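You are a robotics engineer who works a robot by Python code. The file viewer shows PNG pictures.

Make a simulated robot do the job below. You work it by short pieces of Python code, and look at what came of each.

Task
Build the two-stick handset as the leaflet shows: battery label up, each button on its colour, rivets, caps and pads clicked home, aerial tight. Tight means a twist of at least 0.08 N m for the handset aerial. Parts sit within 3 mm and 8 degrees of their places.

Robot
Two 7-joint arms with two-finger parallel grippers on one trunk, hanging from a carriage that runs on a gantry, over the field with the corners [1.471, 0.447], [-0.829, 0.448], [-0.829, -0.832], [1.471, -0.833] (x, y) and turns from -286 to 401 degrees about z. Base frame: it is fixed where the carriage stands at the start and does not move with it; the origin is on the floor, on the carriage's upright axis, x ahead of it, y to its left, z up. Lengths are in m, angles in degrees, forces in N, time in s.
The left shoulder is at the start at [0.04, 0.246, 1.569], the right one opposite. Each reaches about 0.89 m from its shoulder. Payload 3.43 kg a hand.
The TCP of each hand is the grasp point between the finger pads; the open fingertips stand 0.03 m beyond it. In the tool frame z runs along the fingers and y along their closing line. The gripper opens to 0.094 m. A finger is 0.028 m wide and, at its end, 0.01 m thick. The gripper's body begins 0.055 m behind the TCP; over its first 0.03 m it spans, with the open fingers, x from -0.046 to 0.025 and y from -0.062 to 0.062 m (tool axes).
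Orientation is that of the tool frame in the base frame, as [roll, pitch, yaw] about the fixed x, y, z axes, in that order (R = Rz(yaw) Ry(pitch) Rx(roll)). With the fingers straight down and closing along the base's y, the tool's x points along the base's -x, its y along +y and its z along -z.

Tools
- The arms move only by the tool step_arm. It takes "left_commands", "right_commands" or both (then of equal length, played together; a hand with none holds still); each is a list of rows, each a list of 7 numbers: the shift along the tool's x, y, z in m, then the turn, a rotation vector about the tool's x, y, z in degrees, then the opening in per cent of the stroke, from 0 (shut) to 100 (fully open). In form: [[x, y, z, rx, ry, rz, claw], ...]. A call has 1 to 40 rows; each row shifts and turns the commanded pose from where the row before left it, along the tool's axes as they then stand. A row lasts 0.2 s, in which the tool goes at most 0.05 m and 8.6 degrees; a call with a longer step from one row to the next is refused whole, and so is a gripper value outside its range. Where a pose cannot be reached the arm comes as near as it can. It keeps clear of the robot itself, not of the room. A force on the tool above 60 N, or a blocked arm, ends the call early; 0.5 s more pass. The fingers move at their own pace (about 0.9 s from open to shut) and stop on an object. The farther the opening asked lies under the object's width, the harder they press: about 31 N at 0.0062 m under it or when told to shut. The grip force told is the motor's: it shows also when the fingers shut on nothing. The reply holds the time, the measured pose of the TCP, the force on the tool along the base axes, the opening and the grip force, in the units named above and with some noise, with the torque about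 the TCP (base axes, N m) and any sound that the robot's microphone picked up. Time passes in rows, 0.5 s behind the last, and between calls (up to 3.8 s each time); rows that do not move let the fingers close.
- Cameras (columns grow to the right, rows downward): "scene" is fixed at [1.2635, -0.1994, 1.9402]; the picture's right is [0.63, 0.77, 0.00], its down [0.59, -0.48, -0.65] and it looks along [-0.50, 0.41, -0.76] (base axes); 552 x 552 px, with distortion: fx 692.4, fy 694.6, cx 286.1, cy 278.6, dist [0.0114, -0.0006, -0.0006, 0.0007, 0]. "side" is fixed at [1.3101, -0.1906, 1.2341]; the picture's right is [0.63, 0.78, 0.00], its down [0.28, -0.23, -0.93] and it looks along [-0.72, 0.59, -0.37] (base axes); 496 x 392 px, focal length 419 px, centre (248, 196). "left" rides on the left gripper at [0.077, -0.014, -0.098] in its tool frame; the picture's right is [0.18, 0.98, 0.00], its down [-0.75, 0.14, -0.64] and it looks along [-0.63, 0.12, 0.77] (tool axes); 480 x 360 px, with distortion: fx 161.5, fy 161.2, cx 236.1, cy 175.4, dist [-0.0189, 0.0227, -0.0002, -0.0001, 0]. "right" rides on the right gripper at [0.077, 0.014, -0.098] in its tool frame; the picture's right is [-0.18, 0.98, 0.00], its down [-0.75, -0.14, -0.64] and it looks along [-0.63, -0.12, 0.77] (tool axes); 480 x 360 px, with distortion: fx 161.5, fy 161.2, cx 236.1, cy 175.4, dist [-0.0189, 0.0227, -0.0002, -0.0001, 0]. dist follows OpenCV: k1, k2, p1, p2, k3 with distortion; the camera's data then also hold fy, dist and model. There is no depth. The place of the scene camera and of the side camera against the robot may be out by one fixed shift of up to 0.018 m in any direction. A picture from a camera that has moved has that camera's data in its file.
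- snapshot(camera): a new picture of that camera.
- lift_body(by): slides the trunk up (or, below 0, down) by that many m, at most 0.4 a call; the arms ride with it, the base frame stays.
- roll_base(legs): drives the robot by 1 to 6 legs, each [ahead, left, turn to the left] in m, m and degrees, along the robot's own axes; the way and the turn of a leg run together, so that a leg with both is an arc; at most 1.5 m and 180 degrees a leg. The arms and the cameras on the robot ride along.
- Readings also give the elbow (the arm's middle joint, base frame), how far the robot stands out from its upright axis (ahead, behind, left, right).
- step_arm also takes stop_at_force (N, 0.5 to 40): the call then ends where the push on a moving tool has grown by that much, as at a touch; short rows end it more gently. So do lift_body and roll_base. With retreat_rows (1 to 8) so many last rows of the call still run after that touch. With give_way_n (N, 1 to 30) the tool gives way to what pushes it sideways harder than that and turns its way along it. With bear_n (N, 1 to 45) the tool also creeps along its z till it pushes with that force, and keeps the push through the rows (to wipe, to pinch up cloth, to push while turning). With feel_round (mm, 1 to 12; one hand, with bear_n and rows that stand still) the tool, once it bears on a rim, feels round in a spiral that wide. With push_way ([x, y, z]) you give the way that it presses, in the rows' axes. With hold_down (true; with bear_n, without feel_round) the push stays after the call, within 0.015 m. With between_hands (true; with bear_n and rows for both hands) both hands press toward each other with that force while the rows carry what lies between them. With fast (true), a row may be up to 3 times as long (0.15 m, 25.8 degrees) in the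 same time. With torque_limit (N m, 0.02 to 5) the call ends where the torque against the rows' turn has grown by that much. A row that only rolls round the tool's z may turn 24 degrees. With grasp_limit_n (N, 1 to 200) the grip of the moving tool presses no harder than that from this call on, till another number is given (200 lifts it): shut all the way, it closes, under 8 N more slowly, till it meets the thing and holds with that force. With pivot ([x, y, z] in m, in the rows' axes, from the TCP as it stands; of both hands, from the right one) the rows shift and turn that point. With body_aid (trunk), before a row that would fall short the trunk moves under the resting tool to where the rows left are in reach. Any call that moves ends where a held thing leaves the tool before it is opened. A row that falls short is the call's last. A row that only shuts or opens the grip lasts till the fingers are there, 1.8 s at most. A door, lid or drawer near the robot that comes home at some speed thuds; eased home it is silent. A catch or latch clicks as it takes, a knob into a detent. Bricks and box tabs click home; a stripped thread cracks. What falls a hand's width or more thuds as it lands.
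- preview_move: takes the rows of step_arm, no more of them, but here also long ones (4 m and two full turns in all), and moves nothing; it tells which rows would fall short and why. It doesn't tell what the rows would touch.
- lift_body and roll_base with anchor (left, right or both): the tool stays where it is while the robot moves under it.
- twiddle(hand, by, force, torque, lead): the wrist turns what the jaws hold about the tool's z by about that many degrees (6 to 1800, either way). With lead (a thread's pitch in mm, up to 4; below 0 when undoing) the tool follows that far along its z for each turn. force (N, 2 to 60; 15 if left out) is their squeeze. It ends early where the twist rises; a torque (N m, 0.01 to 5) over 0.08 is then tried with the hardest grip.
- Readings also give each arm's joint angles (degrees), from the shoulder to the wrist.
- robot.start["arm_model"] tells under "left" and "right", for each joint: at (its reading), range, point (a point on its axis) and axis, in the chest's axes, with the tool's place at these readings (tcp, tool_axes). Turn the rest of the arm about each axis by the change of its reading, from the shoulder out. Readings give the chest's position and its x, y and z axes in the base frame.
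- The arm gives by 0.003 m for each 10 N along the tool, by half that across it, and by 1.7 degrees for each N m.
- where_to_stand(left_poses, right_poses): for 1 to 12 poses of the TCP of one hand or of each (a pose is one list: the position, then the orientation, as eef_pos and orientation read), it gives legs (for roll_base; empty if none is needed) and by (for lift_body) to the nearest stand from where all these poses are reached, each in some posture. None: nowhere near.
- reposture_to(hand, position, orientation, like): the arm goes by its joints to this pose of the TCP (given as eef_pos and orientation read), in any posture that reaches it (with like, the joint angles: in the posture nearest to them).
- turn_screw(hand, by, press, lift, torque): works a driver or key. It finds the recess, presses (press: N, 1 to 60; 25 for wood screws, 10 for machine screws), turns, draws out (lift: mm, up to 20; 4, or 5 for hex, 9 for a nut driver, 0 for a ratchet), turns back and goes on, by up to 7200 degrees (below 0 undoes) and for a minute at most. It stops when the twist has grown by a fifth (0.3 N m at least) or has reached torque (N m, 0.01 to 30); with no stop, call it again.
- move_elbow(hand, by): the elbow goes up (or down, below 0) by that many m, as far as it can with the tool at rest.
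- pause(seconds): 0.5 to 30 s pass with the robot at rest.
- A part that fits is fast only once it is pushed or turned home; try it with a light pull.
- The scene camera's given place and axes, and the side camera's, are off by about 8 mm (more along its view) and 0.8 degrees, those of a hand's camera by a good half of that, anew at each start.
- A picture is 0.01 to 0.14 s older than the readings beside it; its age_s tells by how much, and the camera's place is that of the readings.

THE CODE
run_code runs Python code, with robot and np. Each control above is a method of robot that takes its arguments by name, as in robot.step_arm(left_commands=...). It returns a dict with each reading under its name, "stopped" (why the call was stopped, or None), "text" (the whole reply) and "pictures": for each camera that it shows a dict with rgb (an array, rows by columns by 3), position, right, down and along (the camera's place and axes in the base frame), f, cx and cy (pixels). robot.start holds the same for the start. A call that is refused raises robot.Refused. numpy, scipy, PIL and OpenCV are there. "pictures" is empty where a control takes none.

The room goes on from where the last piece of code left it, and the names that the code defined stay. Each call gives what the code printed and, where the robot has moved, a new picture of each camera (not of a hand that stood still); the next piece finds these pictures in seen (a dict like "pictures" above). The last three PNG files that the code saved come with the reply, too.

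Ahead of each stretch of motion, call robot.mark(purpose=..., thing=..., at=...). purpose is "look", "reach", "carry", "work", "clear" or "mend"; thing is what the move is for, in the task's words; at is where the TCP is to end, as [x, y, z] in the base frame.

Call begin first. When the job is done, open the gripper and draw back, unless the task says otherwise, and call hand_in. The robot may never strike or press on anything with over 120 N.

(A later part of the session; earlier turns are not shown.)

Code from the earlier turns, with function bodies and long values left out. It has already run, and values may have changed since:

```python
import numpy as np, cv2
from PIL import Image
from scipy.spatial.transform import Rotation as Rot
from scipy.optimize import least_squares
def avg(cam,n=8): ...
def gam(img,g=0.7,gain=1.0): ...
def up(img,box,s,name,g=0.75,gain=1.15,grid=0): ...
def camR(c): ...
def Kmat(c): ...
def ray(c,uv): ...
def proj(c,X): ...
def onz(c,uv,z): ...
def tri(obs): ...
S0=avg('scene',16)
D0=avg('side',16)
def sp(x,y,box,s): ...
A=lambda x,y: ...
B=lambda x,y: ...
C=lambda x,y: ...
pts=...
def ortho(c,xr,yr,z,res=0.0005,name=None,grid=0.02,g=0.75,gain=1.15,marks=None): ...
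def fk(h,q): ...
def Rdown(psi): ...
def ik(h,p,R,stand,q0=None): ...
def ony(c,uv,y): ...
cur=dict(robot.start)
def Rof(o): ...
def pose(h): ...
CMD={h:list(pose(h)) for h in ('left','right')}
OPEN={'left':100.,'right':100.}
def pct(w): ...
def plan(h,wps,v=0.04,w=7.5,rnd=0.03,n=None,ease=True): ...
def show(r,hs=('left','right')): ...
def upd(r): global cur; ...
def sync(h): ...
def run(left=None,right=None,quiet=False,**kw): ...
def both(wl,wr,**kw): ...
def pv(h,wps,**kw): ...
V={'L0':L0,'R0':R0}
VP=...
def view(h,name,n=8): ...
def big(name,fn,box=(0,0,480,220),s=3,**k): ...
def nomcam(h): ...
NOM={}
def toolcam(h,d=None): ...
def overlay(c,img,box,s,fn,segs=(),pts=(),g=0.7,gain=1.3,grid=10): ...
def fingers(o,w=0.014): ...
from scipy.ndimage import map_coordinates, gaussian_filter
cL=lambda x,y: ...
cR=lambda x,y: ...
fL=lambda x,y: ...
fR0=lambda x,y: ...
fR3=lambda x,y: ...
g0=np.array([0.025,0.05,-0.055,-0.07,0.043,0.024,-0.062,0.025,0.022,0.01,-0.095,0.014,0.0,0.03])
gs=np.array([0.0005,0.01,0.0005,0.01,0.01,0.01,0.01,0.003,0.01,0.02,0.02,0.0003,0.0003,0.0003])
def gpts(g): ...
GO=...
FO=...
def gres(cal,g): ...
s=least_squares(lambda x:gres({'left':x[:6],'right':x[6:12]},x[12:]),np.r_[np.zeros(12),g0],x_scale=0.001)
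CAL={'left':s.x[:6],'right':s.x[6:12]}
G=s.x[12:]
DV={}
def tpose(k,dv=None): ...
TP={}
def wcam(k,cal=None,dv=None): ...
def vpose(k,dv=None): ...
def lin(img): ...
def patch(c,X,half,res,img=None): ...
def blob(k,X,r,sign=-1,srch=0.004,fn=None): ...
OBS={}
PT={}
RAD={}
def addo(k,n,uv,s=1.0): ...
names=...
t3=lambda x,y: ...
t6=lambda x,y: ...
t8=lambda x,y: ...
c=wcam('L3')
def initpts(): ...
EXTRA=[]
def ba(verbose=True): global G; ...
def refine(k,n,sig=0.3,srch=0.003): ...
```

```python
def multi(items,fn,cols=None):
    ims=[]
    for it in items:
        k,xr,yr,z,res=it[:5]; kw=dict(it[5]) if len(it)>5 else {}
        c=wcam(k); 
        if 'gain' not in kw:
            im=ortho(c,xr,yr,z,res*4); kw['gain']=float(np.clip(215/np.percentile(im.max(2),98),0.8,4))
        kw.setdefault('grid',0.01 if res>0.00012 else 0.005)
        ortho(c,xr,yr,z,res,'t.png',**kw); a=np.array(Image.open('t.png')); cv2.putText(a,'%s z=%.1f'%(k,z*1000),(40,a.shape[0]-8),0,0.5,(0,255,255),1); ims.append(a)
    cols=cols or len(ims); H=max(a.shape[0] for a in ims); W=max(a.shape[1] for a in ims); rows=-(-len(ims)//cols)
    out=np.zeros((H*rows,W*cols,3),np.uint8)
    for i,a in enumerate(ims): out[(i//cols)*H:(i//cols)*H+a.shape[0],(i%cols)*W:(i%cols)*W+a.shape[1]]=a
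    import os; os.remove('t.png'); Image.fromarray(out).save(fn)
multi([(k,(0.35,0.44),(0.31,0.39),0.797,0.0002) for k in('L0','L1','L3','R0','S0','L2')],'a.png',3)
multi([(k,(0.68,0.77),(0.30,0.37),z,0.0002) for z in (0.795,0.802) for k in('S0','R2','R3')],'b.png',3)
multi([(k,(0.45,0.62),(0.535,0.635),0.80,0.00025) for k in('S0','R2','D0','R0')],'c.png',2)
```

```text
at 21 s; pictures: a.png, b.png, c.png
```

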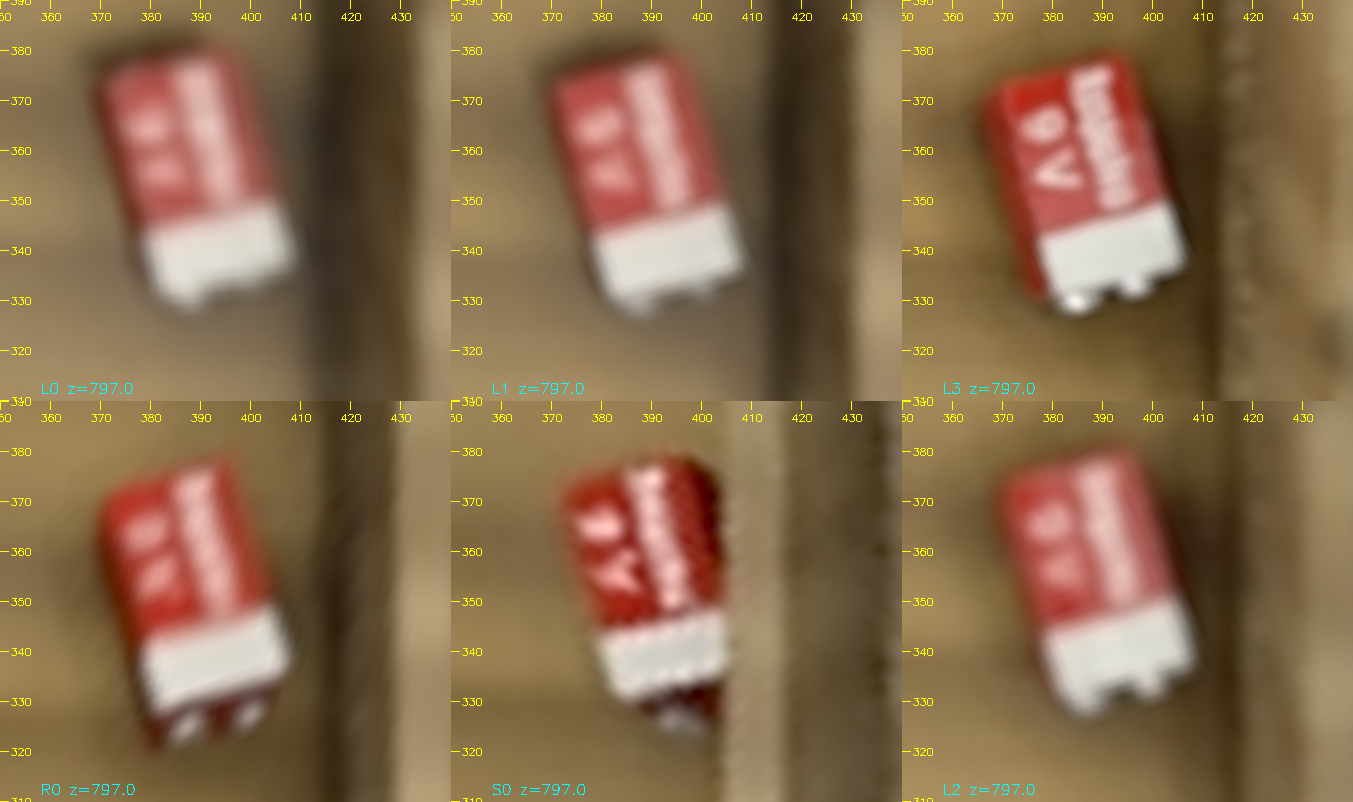

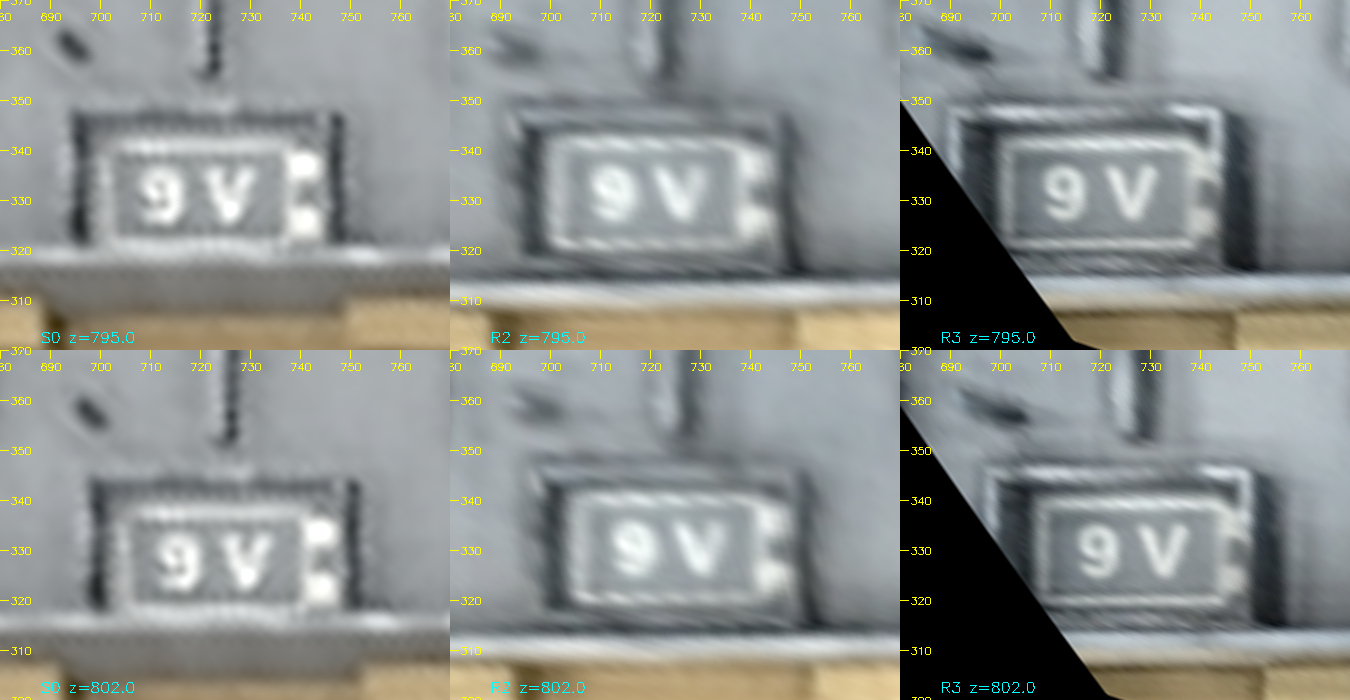

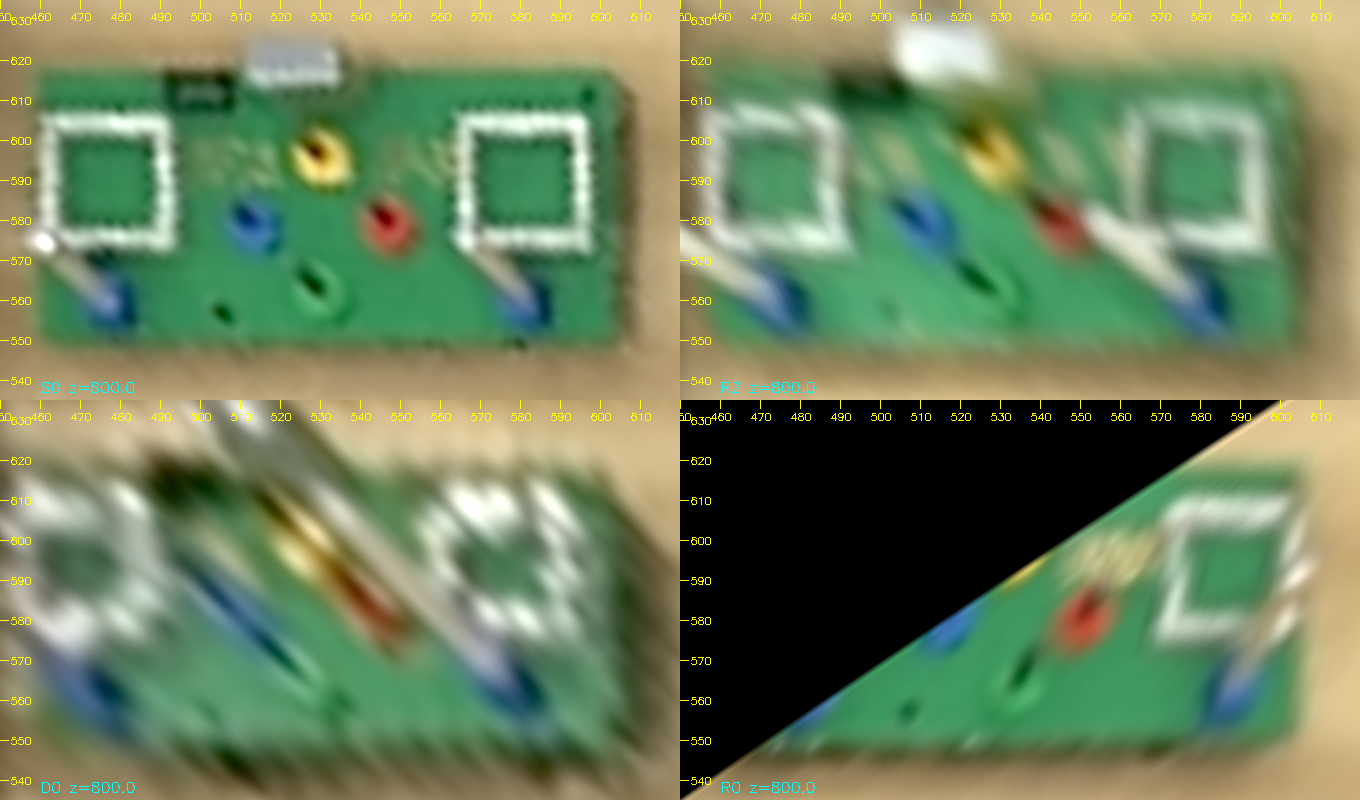

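```python
def go(h,wps,quiet=False,kw=None,**pk):
    rows=plan(h,wps,**pk)
    t=robot.preview_move(**{h+'_commands':rows})['text']
    if not t.startswith('every'):
        print('NOT RUN:',t); raise RuntimeError('preview')
    return run(**{h:rows},quiet=quiet,**(kw or {}))
robot.mark(purpose='reach',thing='battery',at=[0.3885,0.353,0.818])
go('left',[((0.3885,0.353,0.845),Rdown(-165.7),pct(0.064))],v=0.025)
view('left','L4',10)
multi([(k,(0.35,0.44),(0.31,0.39),0.797,0.00015) for k in('L3','L4')],'a.png',2)
overlay(toolcam('left'),V['L4']['rgb'],(120,85,340,230),5,'b.png',fingers(cur['left_opening']),gain=1.8)
```

```text
t 22.6 stopped None
left pos [0.389, 0.3537, 0.8441] ori [-179.9, 0.0, -165.6] F [0.8, -1.3, -0.3] M [0.0, -0.01, 0.0] open 0.0646 gf 0.0 q [-35.2, 3.6, 2.6, 115.7, -25.3, -79.6, -50.5]
  > left joints allow a turn about the tool's z of: [210.0, -160.0]
  meas-cmd mm [ 0.5  0.7 -0.9] deg [-0.1  -0.02  0.1 ]
at 23 s; pictures: scene, left, side, a.png, b.png
```

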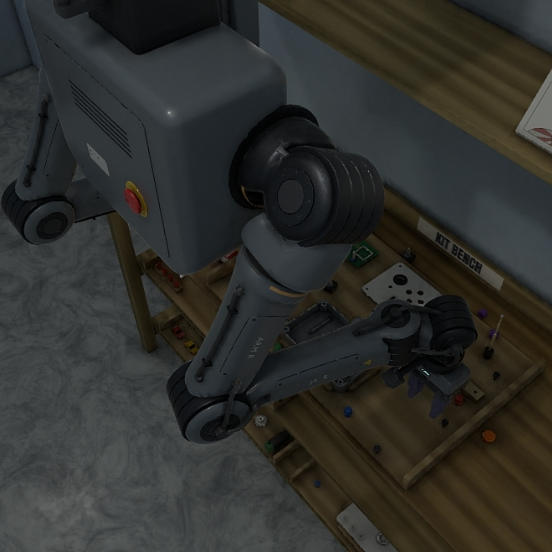

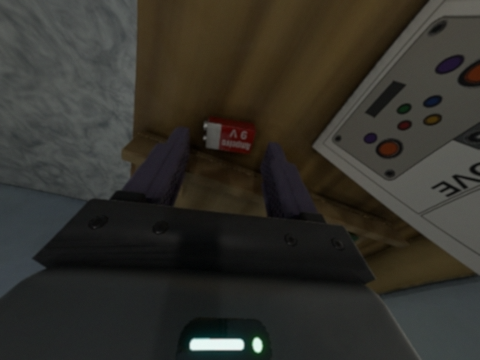

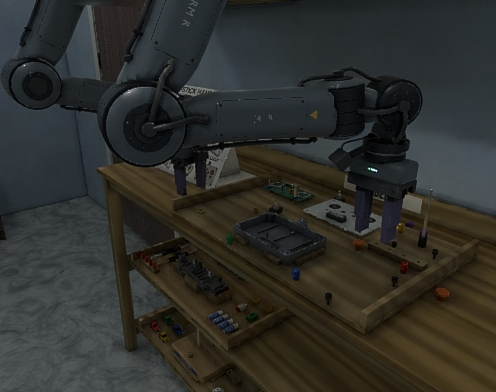

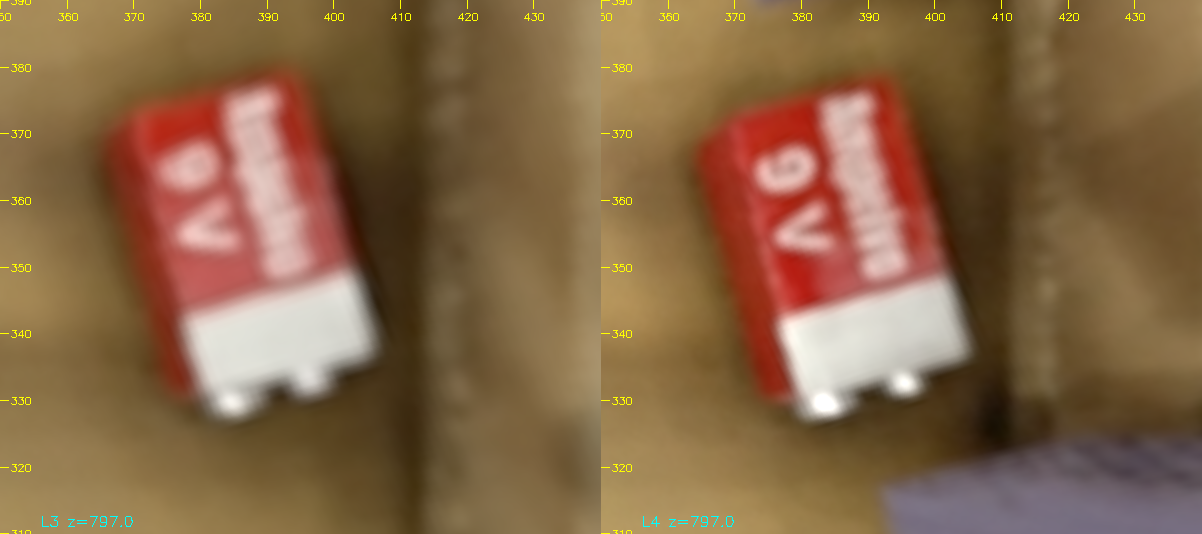

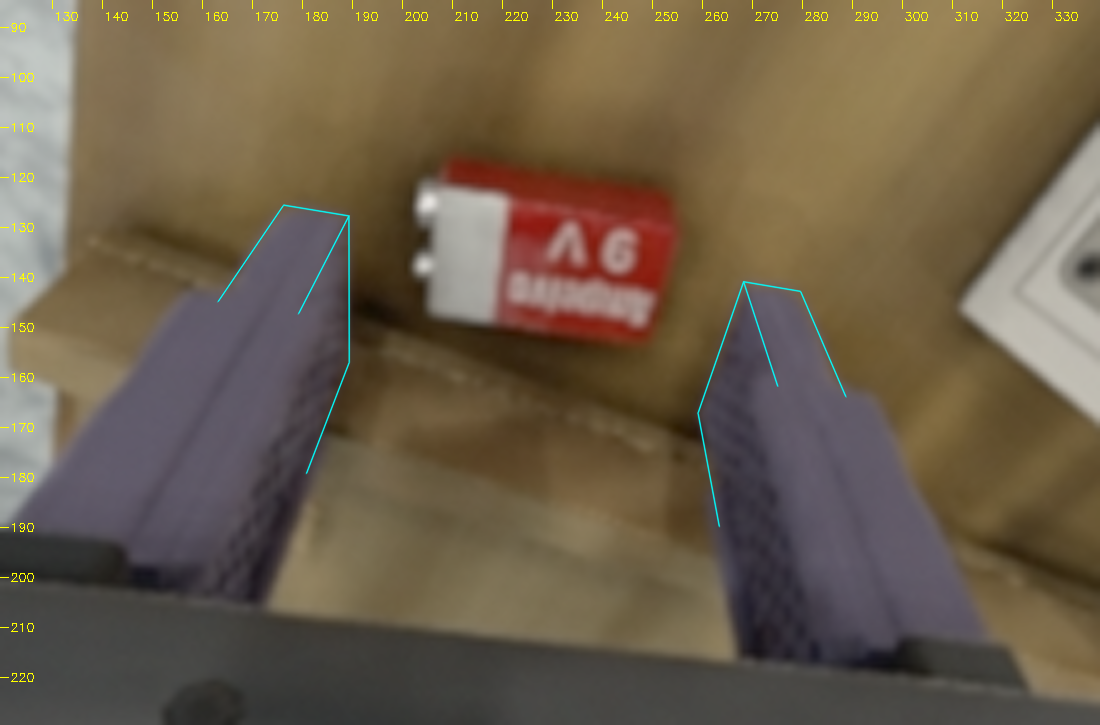

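```python
go('left',[((0.3887,0.353,0.8165),Rdown(-165.6),pct(0.058))],v=0.015)
def grip(h,o,limit=None,quiet=False,n=1):
    kw={} if limit is None else dict(grasp_limit_n=limit)
    return run(**{h:[[0,0,0,0,0,0,o]]*n},quiet=quiet,**kw)
grip('left',0,25)
view('left','L5',10)
overlay(toolcam('left'),V['L5']['rgb'],(150,95,310,215),7,'b.png',fingers(cur['left_opening']),gain=2)
```

```text
t 23.8 stopped None
left pos [0.3896, 0.3538, 0.8166] ori [-179.9, -0.1, -165.6] F [0.0, -0.4, -0.7] M [-0.01, 0.01, 0.0] open 0.0588 gf 0.1 q [-33.8, 7.4, -0.9, 110.4, -22.5, -75.3, -48.7]
  > left joints allow a turn about the tool's z of: [210.0, -110.0]
  meas-cmd mm [0.9 0.8 0.1] deg [-0.12  0.07  0.  ]
t 24.9 stopped None
left pos [0.3897, 0.3538, 0.8166] ori [-179.9, -0.1, -165.6] F [-0.3, -0.3, 0.8] M [-0.01, -0.01, 0.01] open 0.0475 gf 24.1 q [-33.8, 7.4, -0.9, 110.4, -22.5, -75.3, -48.7]
  > left joints allow a turn about the tool's z of: [210.0, -110.0]
  meas-cmd mm [1.  0.8 0.1] deg [-0.12  0.07  0.  ]
at 25 s; pictures: scene, left, side, b.png
```

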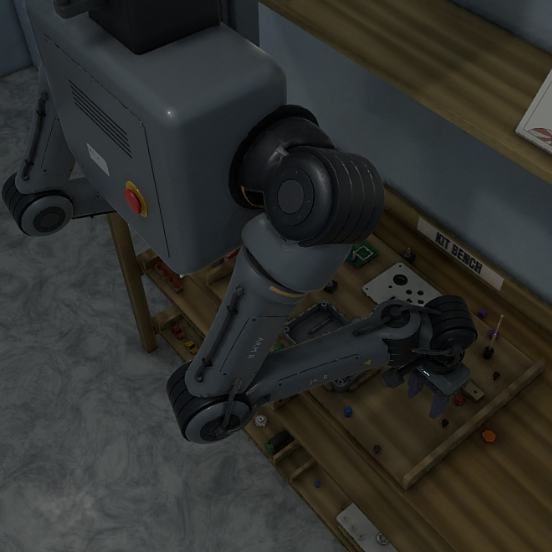

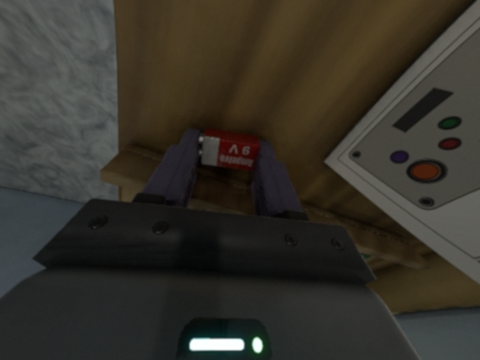

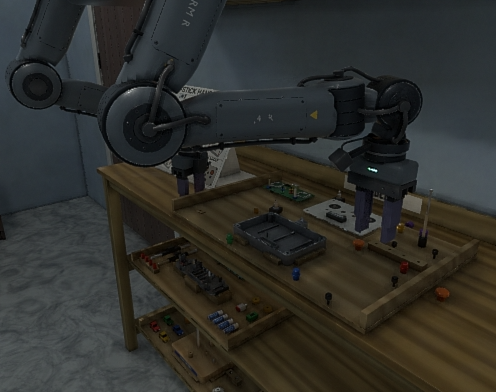

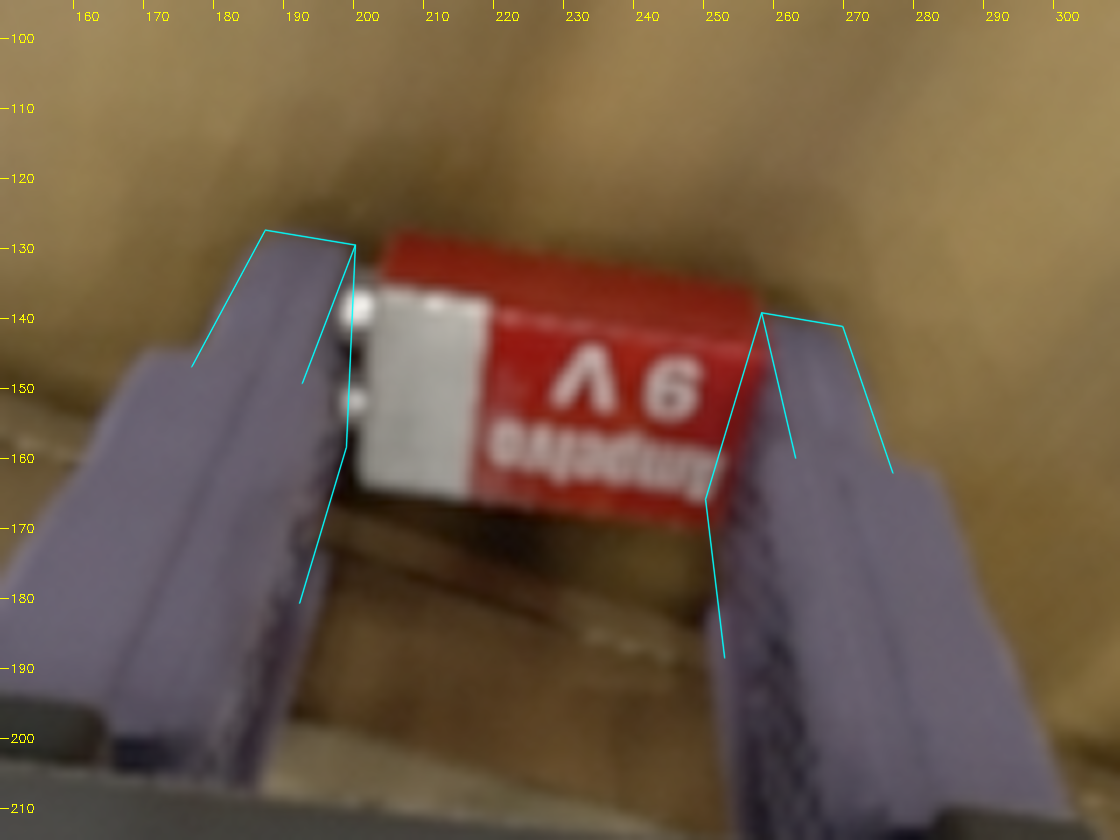

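```python
robot.mark(purpose='carry',thing='battery',at=[0.722,0.331,0.834])
go('left',[((0.3887,0.353,0.885),None,None),((0.60,0.335,0.89),Rdown(-100),None),((0.721,0.3305,0.868),Rdown(-89.9),None)],rnd=0.02)
view('left','L6',12)
for k in V:
    if V[k]['hand']=='left': p,R,_=VP[k]; print(k,np.round(R.T@(V[k]['position']-p)*1000,1))
big('L6','a.png',gain=1.8)
ortho(wcam('L6'),(0.60,0.84),(0.27,0.47),0.815,0.0002,'b.png',0.01,gain=2,marks=[PT[n] for n in('sFL','sBL','sBR','sFR')]);
```

```text
t 28.4 stopped None
left pos [0.7206, 0.329, 0.8673] ori [179.8, 0.0, -90.0] F [-0.1, -0.4, 0.3] M [0.02, 0.02, 0.0] open 0.0475 gf 23.8 q [-0.8, 3.8, -69.6, 95.1, 15.5, -91.5, 54.4]
  > left joints allow a turn about the tool's z of: [310.0, -170.0]
  meas-cmd mm [-0.4 -1.5 -0.7] deg [-0.   0.2 -0.1]
L0 [  76.6  -13.6 -100.9]
L1 [ 76.3 -14.4 -99.8]
L2 [ 76.3 -12.5 -98.9]
L3 [ 76.9 -13.6 -97.9]
L4 [ 78.3 -13.6 -99. ]
L5 [ 78.1 -14.  -98.7]
L6 [ 75.9 -14.4 -97.4]
at 28 s; pictures: scene, left, side, a.png, b.png
```

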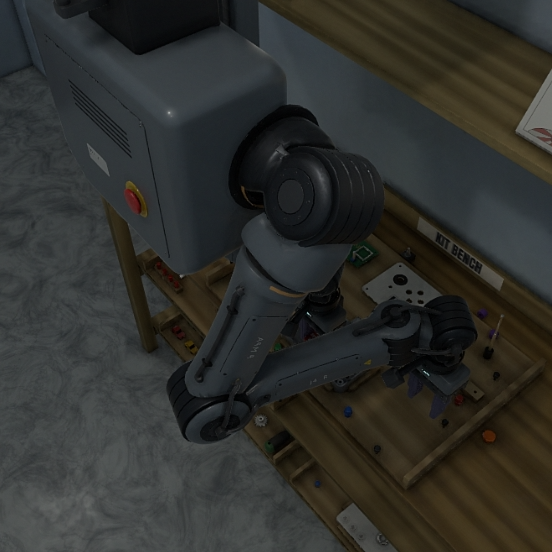

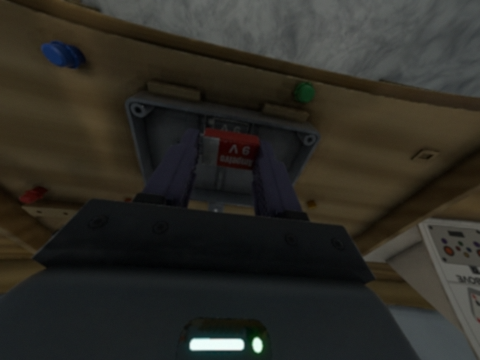

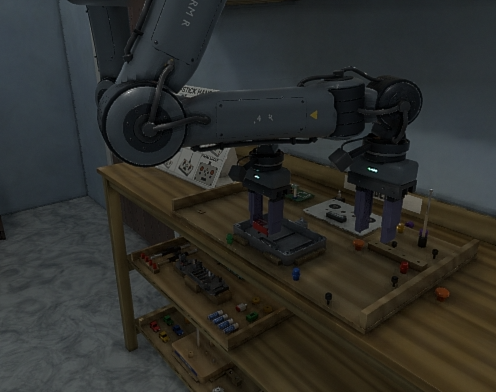

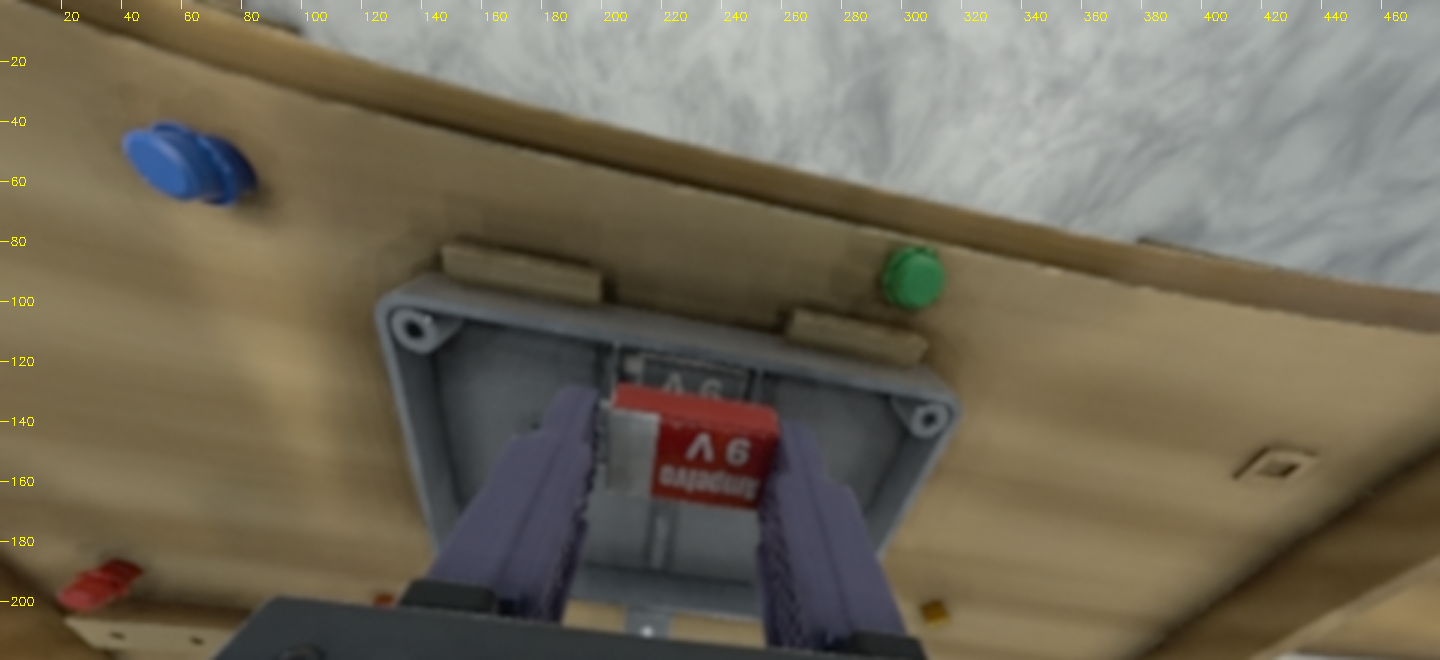

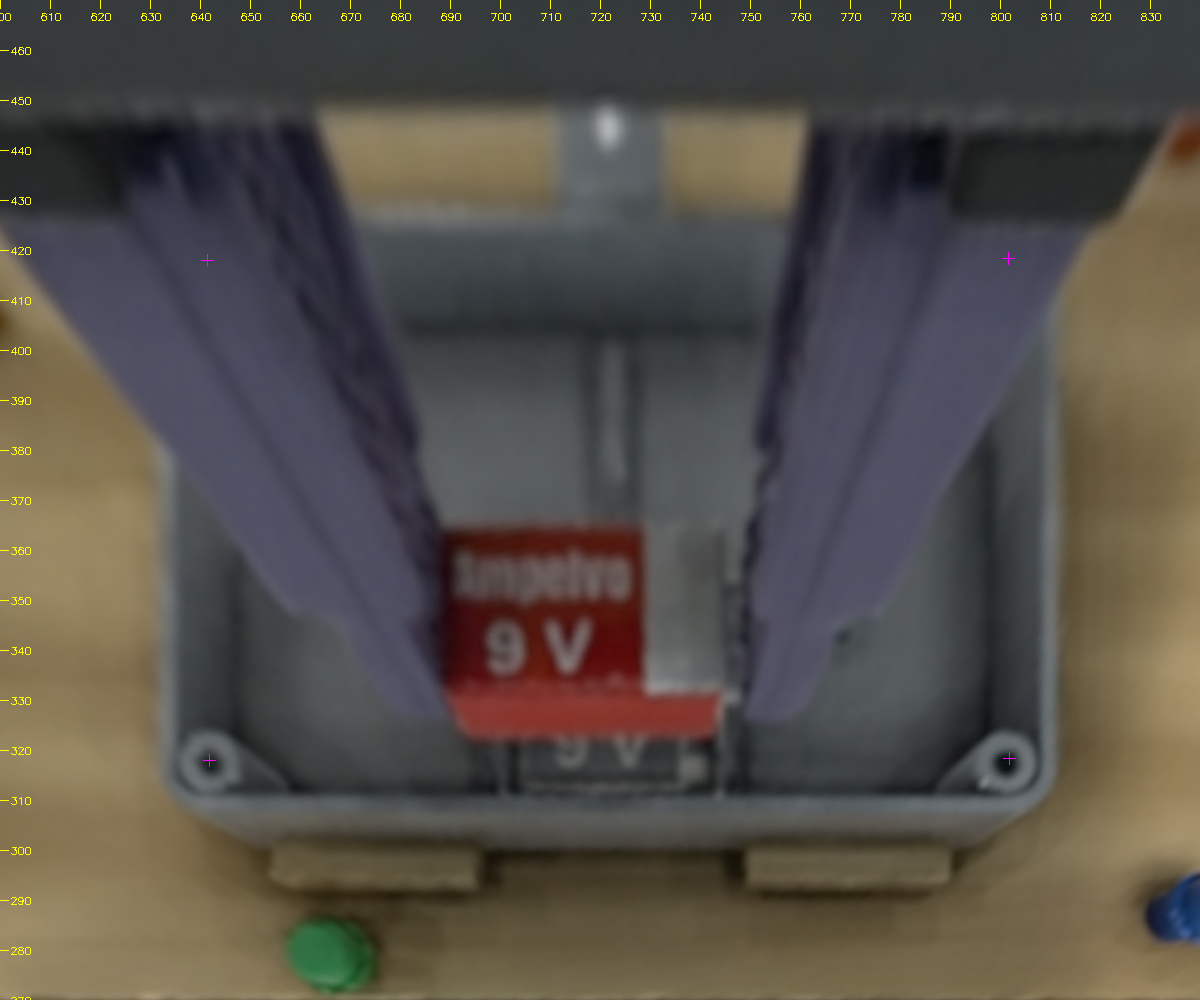

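```python
for n in('sFL','sFR'): print(refine('L6',n))
addo('L6','hold',t3(1277,464),0.7); addo('L6','k4',t3(117,636),0.6); addo('L6','stud',t3(648,631),1.0)
c=wcam('L4')
for n,(x,y) in dict(b1=(971,353),b2=(797,402),b3=(729,119)).items(): addo('L4',n,proj(c,[0.35+(x-601)*0.00015,0.39-y*0.00015,0.797])[0],0.7)
ba()
def tview(k):
    c=toolcam(V[k]['hand']); F=np.array([[0,-1,0],[-1,0,0],[0,0,-1.]])  # tool -> picture frame (as psi=-90)
    o=dict(c); o.update(position=F@c['position'],right=F@c['right'],down=F@c['down'],along=F@c['along'],rgb=V[k]['rgb']); return o
def tortho(k,zt,fn,half=(0.035,0.025),res=0.0001,gain=2.2,marks=((0,0),)):
    ortho(tview(k),(-half[0],half[0]),(-half[1],half[1]),-zt,res,fn,0.005,gain=gain,marks=marks)
tortho('L6',0.0215,'a.png')
multi([('L6',(0.685,0.76),(0.305,0.35),z,0.00011) for z in(0.795,0.80)],'b.png',2)
print(vpose('L6'),CMD['left'][0])
```

```text
True
True
left [-3.93  7.23  7.55] [-0.44 -0.29  0.12] +- [0.62 0.2  0.69] [0.07 0.18 0.11]
right [7.06 4.27 1.95] [0.18 0.26 0.34] +- [0.72 0.37 0.74] [0.08 0.15 0.11]
scene [13.06 -4.77 -4.77] [-0.15 -0.12 -0.11] +- [5.5  5.1  5.24] [0.26 0.24 0.15]
side [ 7.98 -6.68 -8.85] [-0.28 -0.32  0.14] +- [5.53 5.82 6.66] [0.39 0.34 0.34]
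D0 rms 0.43 []  
L0 rms 0.51 [] [-0.1  0.  -0.1] [-0.    0.02  0.01]
L3 rms 0.56 [] [-0.1 -0.1 -0.1] [-0.01  0.01 -0.  ]
L4 rms 0.26 [] [0.1 0.1 0.1] [ 0. -0. -0.]
L6 rms 0.52 [] [-0.   0.2  0.2] [ 0.01 -0.    0.01]
R0 rms 0.52 [] [ 0.1 -0.   0. ] [-0.01 -0.02 -0.02]
R2 rms 0.17 [] [ 0.1 -0.1 -0.1] [-0.02 -0.03 -0.03]
R3 rms 0.30 [] [-0.1 -0.1 -0. ] [-0.   -0.01  0.04]
S0 rms 0.10 []  
b1 [407.8 337.3 794.1] [1.3 0.7 2.1] | b2 [380.9 329.9 794. ] [1.  0.7 2.1] | b3 [370.3 373.5 794.1] [1.  0.9 2.1] | hold [482.2 322.  792.8] [1.2 0.8 1.2] | k1 [878.8 503.1 805.3] [0.6 1.1 1.4] | k4 [974.9 503.2 805.3] [0.7 1.1 1.4] | lBL [662.3 622.3 802.6] [1.1 1.3 1.5] | lBR [822.1 622.4 802.6] [0.9 1.3 1.5] | lFL [662.5 522.1 802.6] [1.1 1.  1.5] | lFR [822.1 522.5 802.5] [0.7 1.  1.5] | lgL [689.7 594.5 802.6] [1.4 1.5 1.5] | lgR [794.1 594.5 802.6] [1.4 1.8 1.5] | lsL [690.4 563.8 802.6] [1.  1.1 1.5] | lsR [794.3 563.9 802.7] [0.8 1.2 1.5] | pfL [480.4 586.  803.9] [4.1 3.4 3.6] | pfR [585.  586.2 803.9] [4.  3.5 3.6] | sBL [641.3 418.  814.3] [0.8 0.8 1.1] | sBR [801.6 418.3 814.3] [0.6 0.8 1.1] | sFL [641.4 317.9 814.3] [0.7 0.6 1.1] | sFR [801.6 318.1 814.2] [0.4 0.6 1. ] | stud [721.5 439.5 820.5] [1.2 1.4 1.7] | 
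(array([0.72086269, 0.32969658, 0.86693387]), array([[ 9.85520299e-04, -9.99991271e-01, -4.06028469e-03],
       [-9.99998623e-01, -9.90932105e-04,  1.33106767e-03],
       [-1.33507952e-03,  4.05896730e-03, -9.99990871e-01]])) [0.721  0.3305 0.868 ]
at 28 s; pictures: a.png, b.png
```

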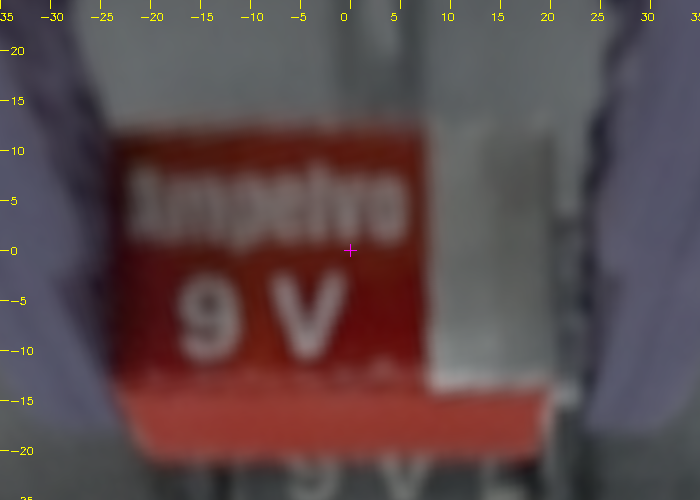

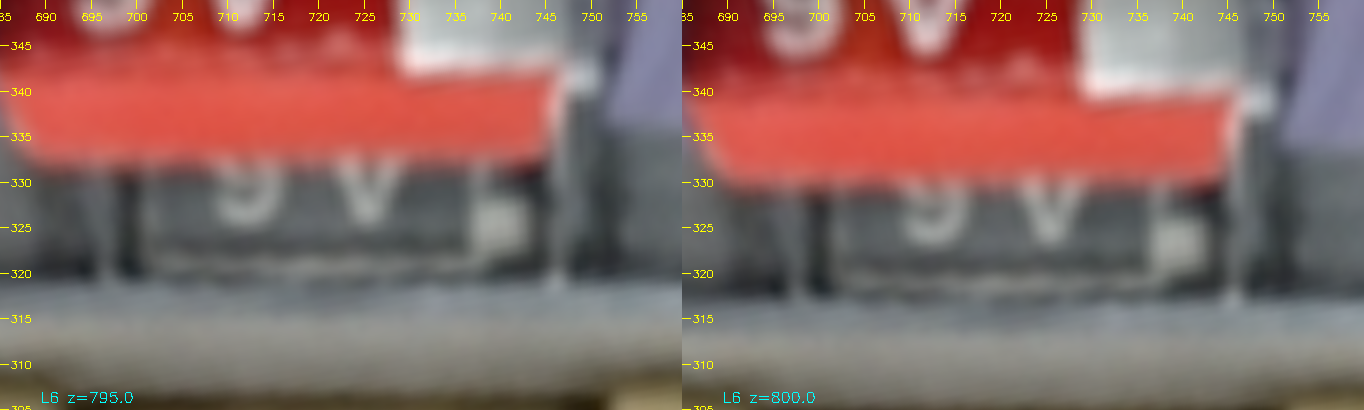

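```python
def locate(k,ns,sig=0.3,srch=0.003,prior=(0.001,0.1)):
    ok=[n for n in ns if refine(k,n,sig,srch)]
    def f(e):
        return np.r_[((proj(wcam(k,None,e),[PT[n] for n in ok])-np.array([OBS[(k,n)][0] for n in ok]))/sig).ravel(),e/np.array([prior[0]]*3+[np.radians(prior[1])]*3)]
    s=least_squares(f,np.zeros(6),x_scale=0.001,loss='soft_l1',f_scale=2); DV[k]=s.x
    p,R=vpose(k); print(k,ok,'res',np.round(s.fun[:-6]*sig,2),'dv',np.round(s.x[:3]*1000,2),np.round(np.degrees(s.x[3:]),2))
    print('  true',np.round(p*1000,2),'tip',np.round((p+R[:,2]*0.03)*1000,2),'psi',round(np.degrees(np.arctan2(R[1,0],R[0,0])),2),'true-cmd',np.round((p-V[k]['cmd'][0])*1000,2),'true-eef',np.round((p-VP[k][0])*1000,2))
    return p,R
def rel(h,d,R=None,o=None,**k): return go(h,[(CMD[h][0]+np.array(d,float),R,o)],**k)
rel('left',(0.001,0.0013,-0.024),Rdown(-90.3),v=0.012)
view('left','L7',10); locate('L7',['sFL','sFR'])
multi([('L7',(0.685,0.76),(0.305,0.36),z,0.00011) for z in(0.80,)],'b.png',2)
```

```text
t 29.5 stopped None
left pos [0.7229, 0.332, 0.8429] ori [179.8, 0.0, -90.1] F [-0.2, -0.1, -0.4] M [0.03, -0.03, -0.01] open 0.0475 gf 24.1 q [-1.6, 2.6, -68.2, 90.4, 14.9, -87.5, 53.5]
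  > left joints allow a turn about the tool's z of: [360.0, -120.0]
  meas-cmd mm [ 0.9  0.2 -1.1] deg [0.  0.2 0.2]
L7 ['sFL', 'sFR'] res [ 0.05 -0.2  -0.05  0.15] dv [ 0.11 -0.42  0.19] [-0.   -0.03  0.06]
  true [722.8  331.58 842.56] tip [722.7  331.57 812.56] psi -89.99 true-cmd [ 0.8  -0.22 -1.44] true-eef [-0.1  -0.42 -0.34]
at 30 s; pictures: scene, left, side, b.png
```

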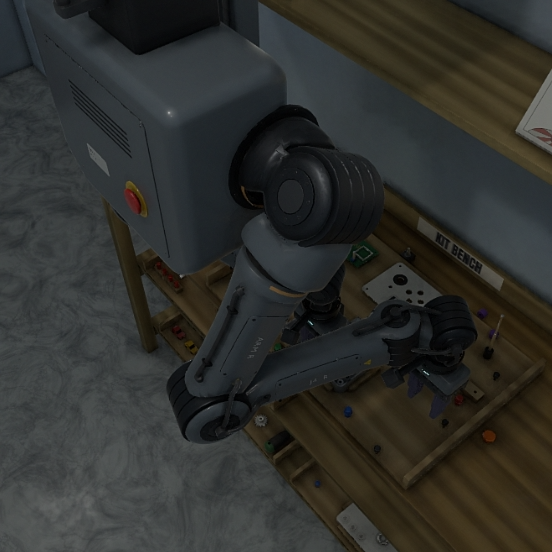

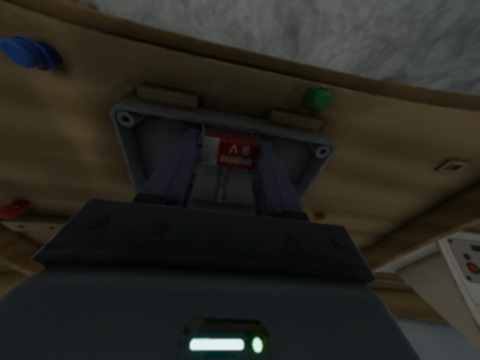

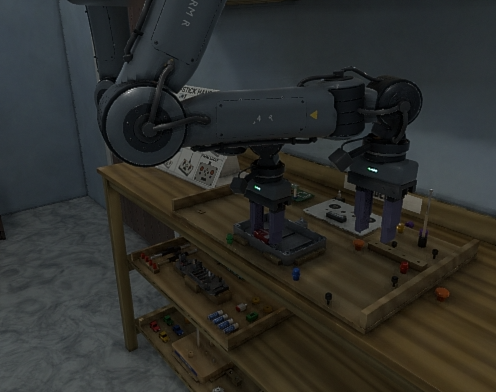

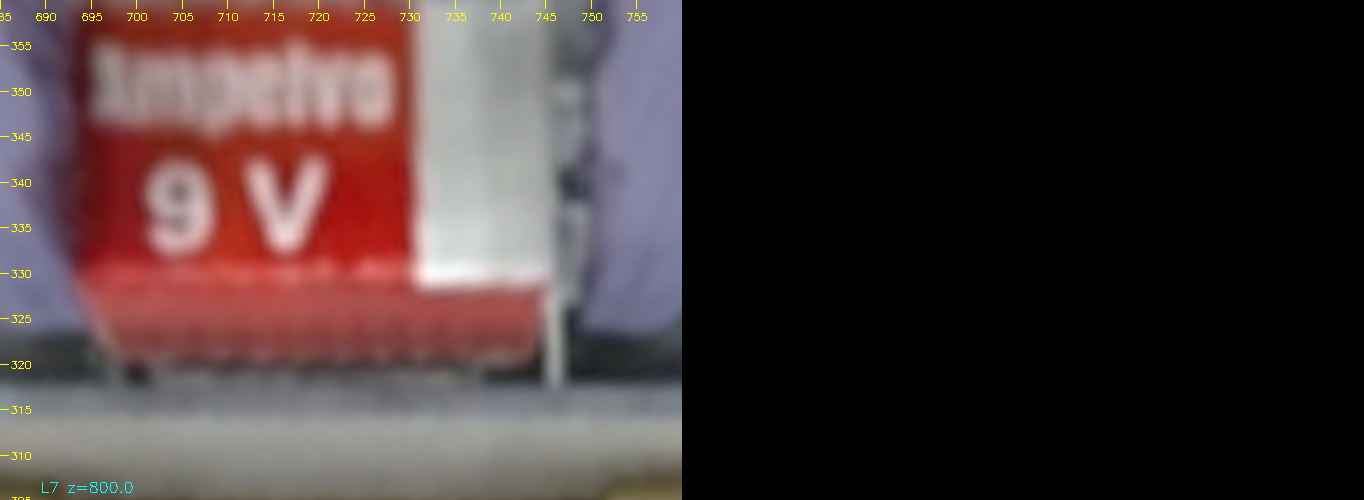

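```python
def down(h,d,F=4,step=0.002,pre=(0,0),quiet=False,**kw):
    n=max(1,int(np.ceil(d/step))); R=CMD[h][1]; rows=[]
    for i in range(n):
        w=np.array([pre[0] if i==0 else 0,pre[1] if i==0 else 0,-d/n]); rows.append([float(x) for x in R.T@w]+[0,0,0,OPEN[h]])
    return run(**{h:rows},stop_at_force=F,quiet=quiet,**kw)
down('left',0.012,F=4,step=0.0015,pre=(-0.0008,-0.0004))
view('left','L8',8); locate('L8',['sFL','sFR'])
multi([('L8',(0.685,0.76),(0.305,0.36),z,0.00011) for z in(0.80,0.812)],'b.png',2)
```

```text
t 31.4 stopped None
left pos [0.7222, 0.3308, 0.8311] ori [179.8, 0.0, -90.1] F [-0.6, -1.2, 1.0] M [-0.05, -0.05, -0.03] open 0.0475 gf 24.5 q [-2.0, 2.2, -67.6, 88.4, 14.6, -85.6, 53.2]
  > left joints allow a turn about the tool's z of: [360.0, -110.0]
  meas-cmd mm [ 1.  -0.6 -0.9] deg [0.  0.2 0.2]
L8 ['sFL', 'sFR'] res [ 0.04 -0.1  -0.01  0.14] dv [-0.51  0.74  0.47] [ 0.   -0.02  0.05]
  true [722.01 331.64 831.32] tip [721.92 331.66 801.32] psi -90.06 true-cmd [ 0.81  0.24 -0.68] true-eef [-0.19  0.84  0.22]
at 31 s; pictures: scene, left, side, b.png
```

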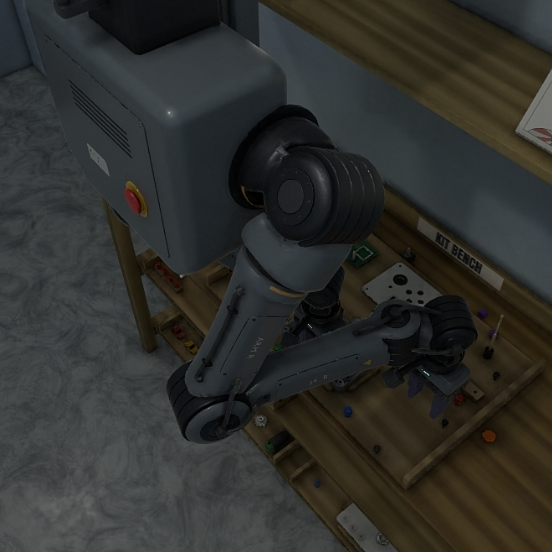

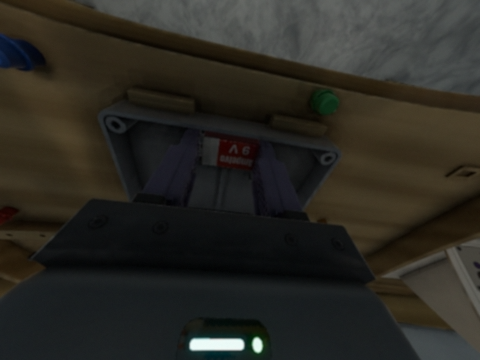

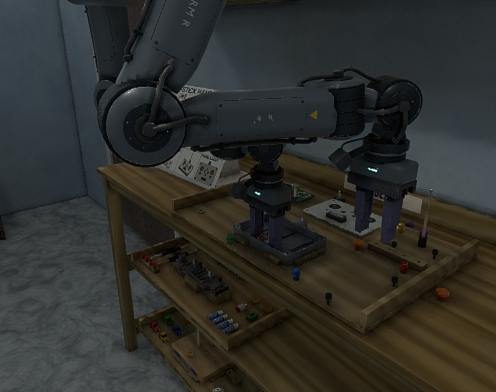

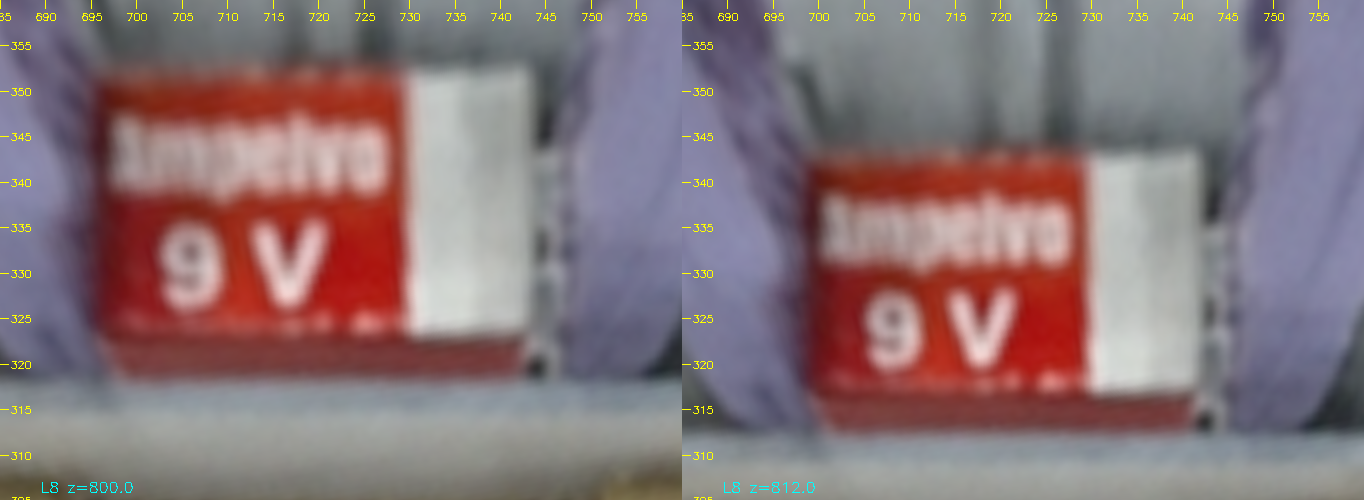

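```python
down('left',0.004,F=5,step=0.001)
view('left','L9',8); locate('L9',['sFL','sFR'])
tortho('L9',0.0225,'a.png')
```

```text
t 32.6 stopped stopped in row 3 (left hand): the force on the tool changed by as much as was asked; the commanded pose now lies on the row's line, as far along as the tool got
left pos [0.7224, 0.3308, 0.8311] ori [179.9, -0.1, -90.1] F [0.2, 0.7, -0.1] M [-0.05, -0.02, 0.01] open 0.0475 gf 24.5 q [-2.0, 2.2, -67.6, 88.4, 14.6, -85.6, 53.2]
  > left joints allow a turn about the tool's z of: [360.0, -110.0]
  > stopped in row 3 (left hand): the force on the tool changed by as much as was asked; the commanded pose now lies on the row's line, as far along as the tool got
  meas-cmd mm [0. 0. 0.] deg [0. 0. 0.]
L9 ['sFL', 'sFR'] res [ 0.02 -0.01  0.    0.07] dv [-0.56  0.85  0.52] [ 0.   -0.    0.02]
  true [722.2  331.7  831.32] tip [722.15 331.69 801.32] psi -90.08 true-cmd [-0.2   0.9   0.22] true-eef [-0.2   0.9   0.22]
at 33 s; pictures: scene, side, a.png
```

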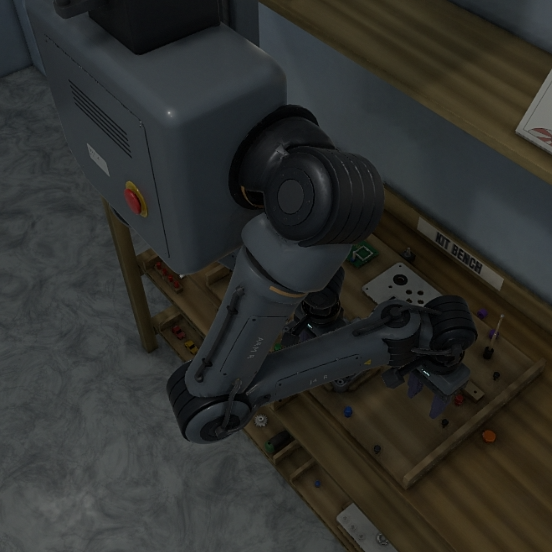

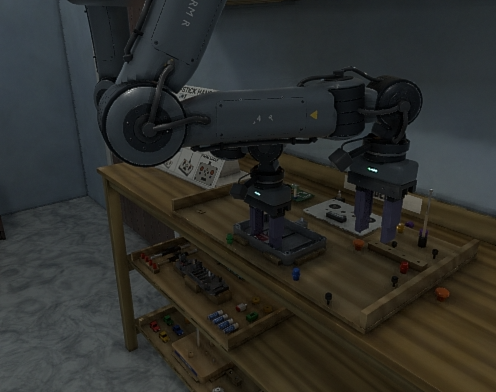

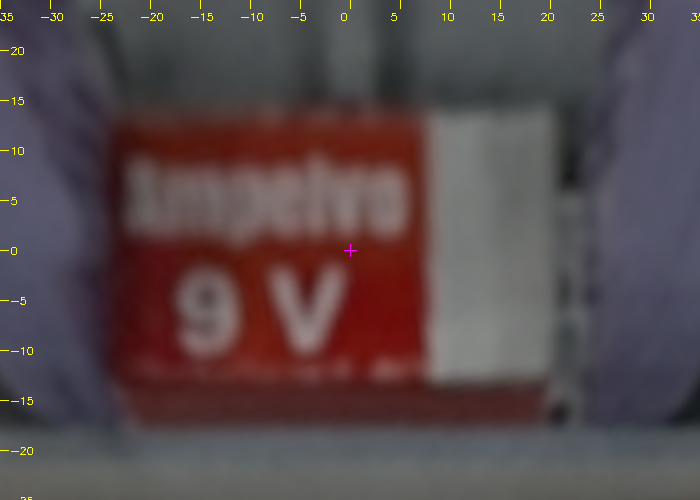

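```python
robot.mark(purpose='clear',thing='battery',at=[0.722,0.331,0.87])
grip('left',pct(0.058),quiet=True)
robot.mark(purpose='reach',thing='circuit board',at=[0.532,0.603,0.875])
p=CMD['left'][0]
go('left',[((p[0],p[1],0.885),None,None),((0.532,0.603,0.885),Rdown(-90),pct(0.04))],rnd=0.02)
view('left','L10',12)
big('L10','a.png',gain=1.5)
multi([('L10',(0.45,0.62),(0.535,0.635),0.797,0.00014)],'b.png')
view('right','R4',12)
multi([('R4',(0.67,0.77),(0.30,0.37),0.809,0.00014)],'c.png')
```

```text
t 36.0 stopped None
left pos [0.5307, 0.6051, 0.886] ori [-179.8, -0.2, -90.4] F [0.0, 0.9, 0.8] M [-0.01, 0.0, 0.01] open 0.0409 gf 0.1 q [9.1, -3.2, -18.9, 82.8, 2.2, -92.6, 16.7]
  > left joints allow a turn about the tool's z of: [270.0, -150.0]
  meas-cmd mm [-1.3  2.1  1. ] deg [-0.2 -0.2 -0.4]
at 36 s; pictures: scene, left, side, a.png, b.png, c.png
```

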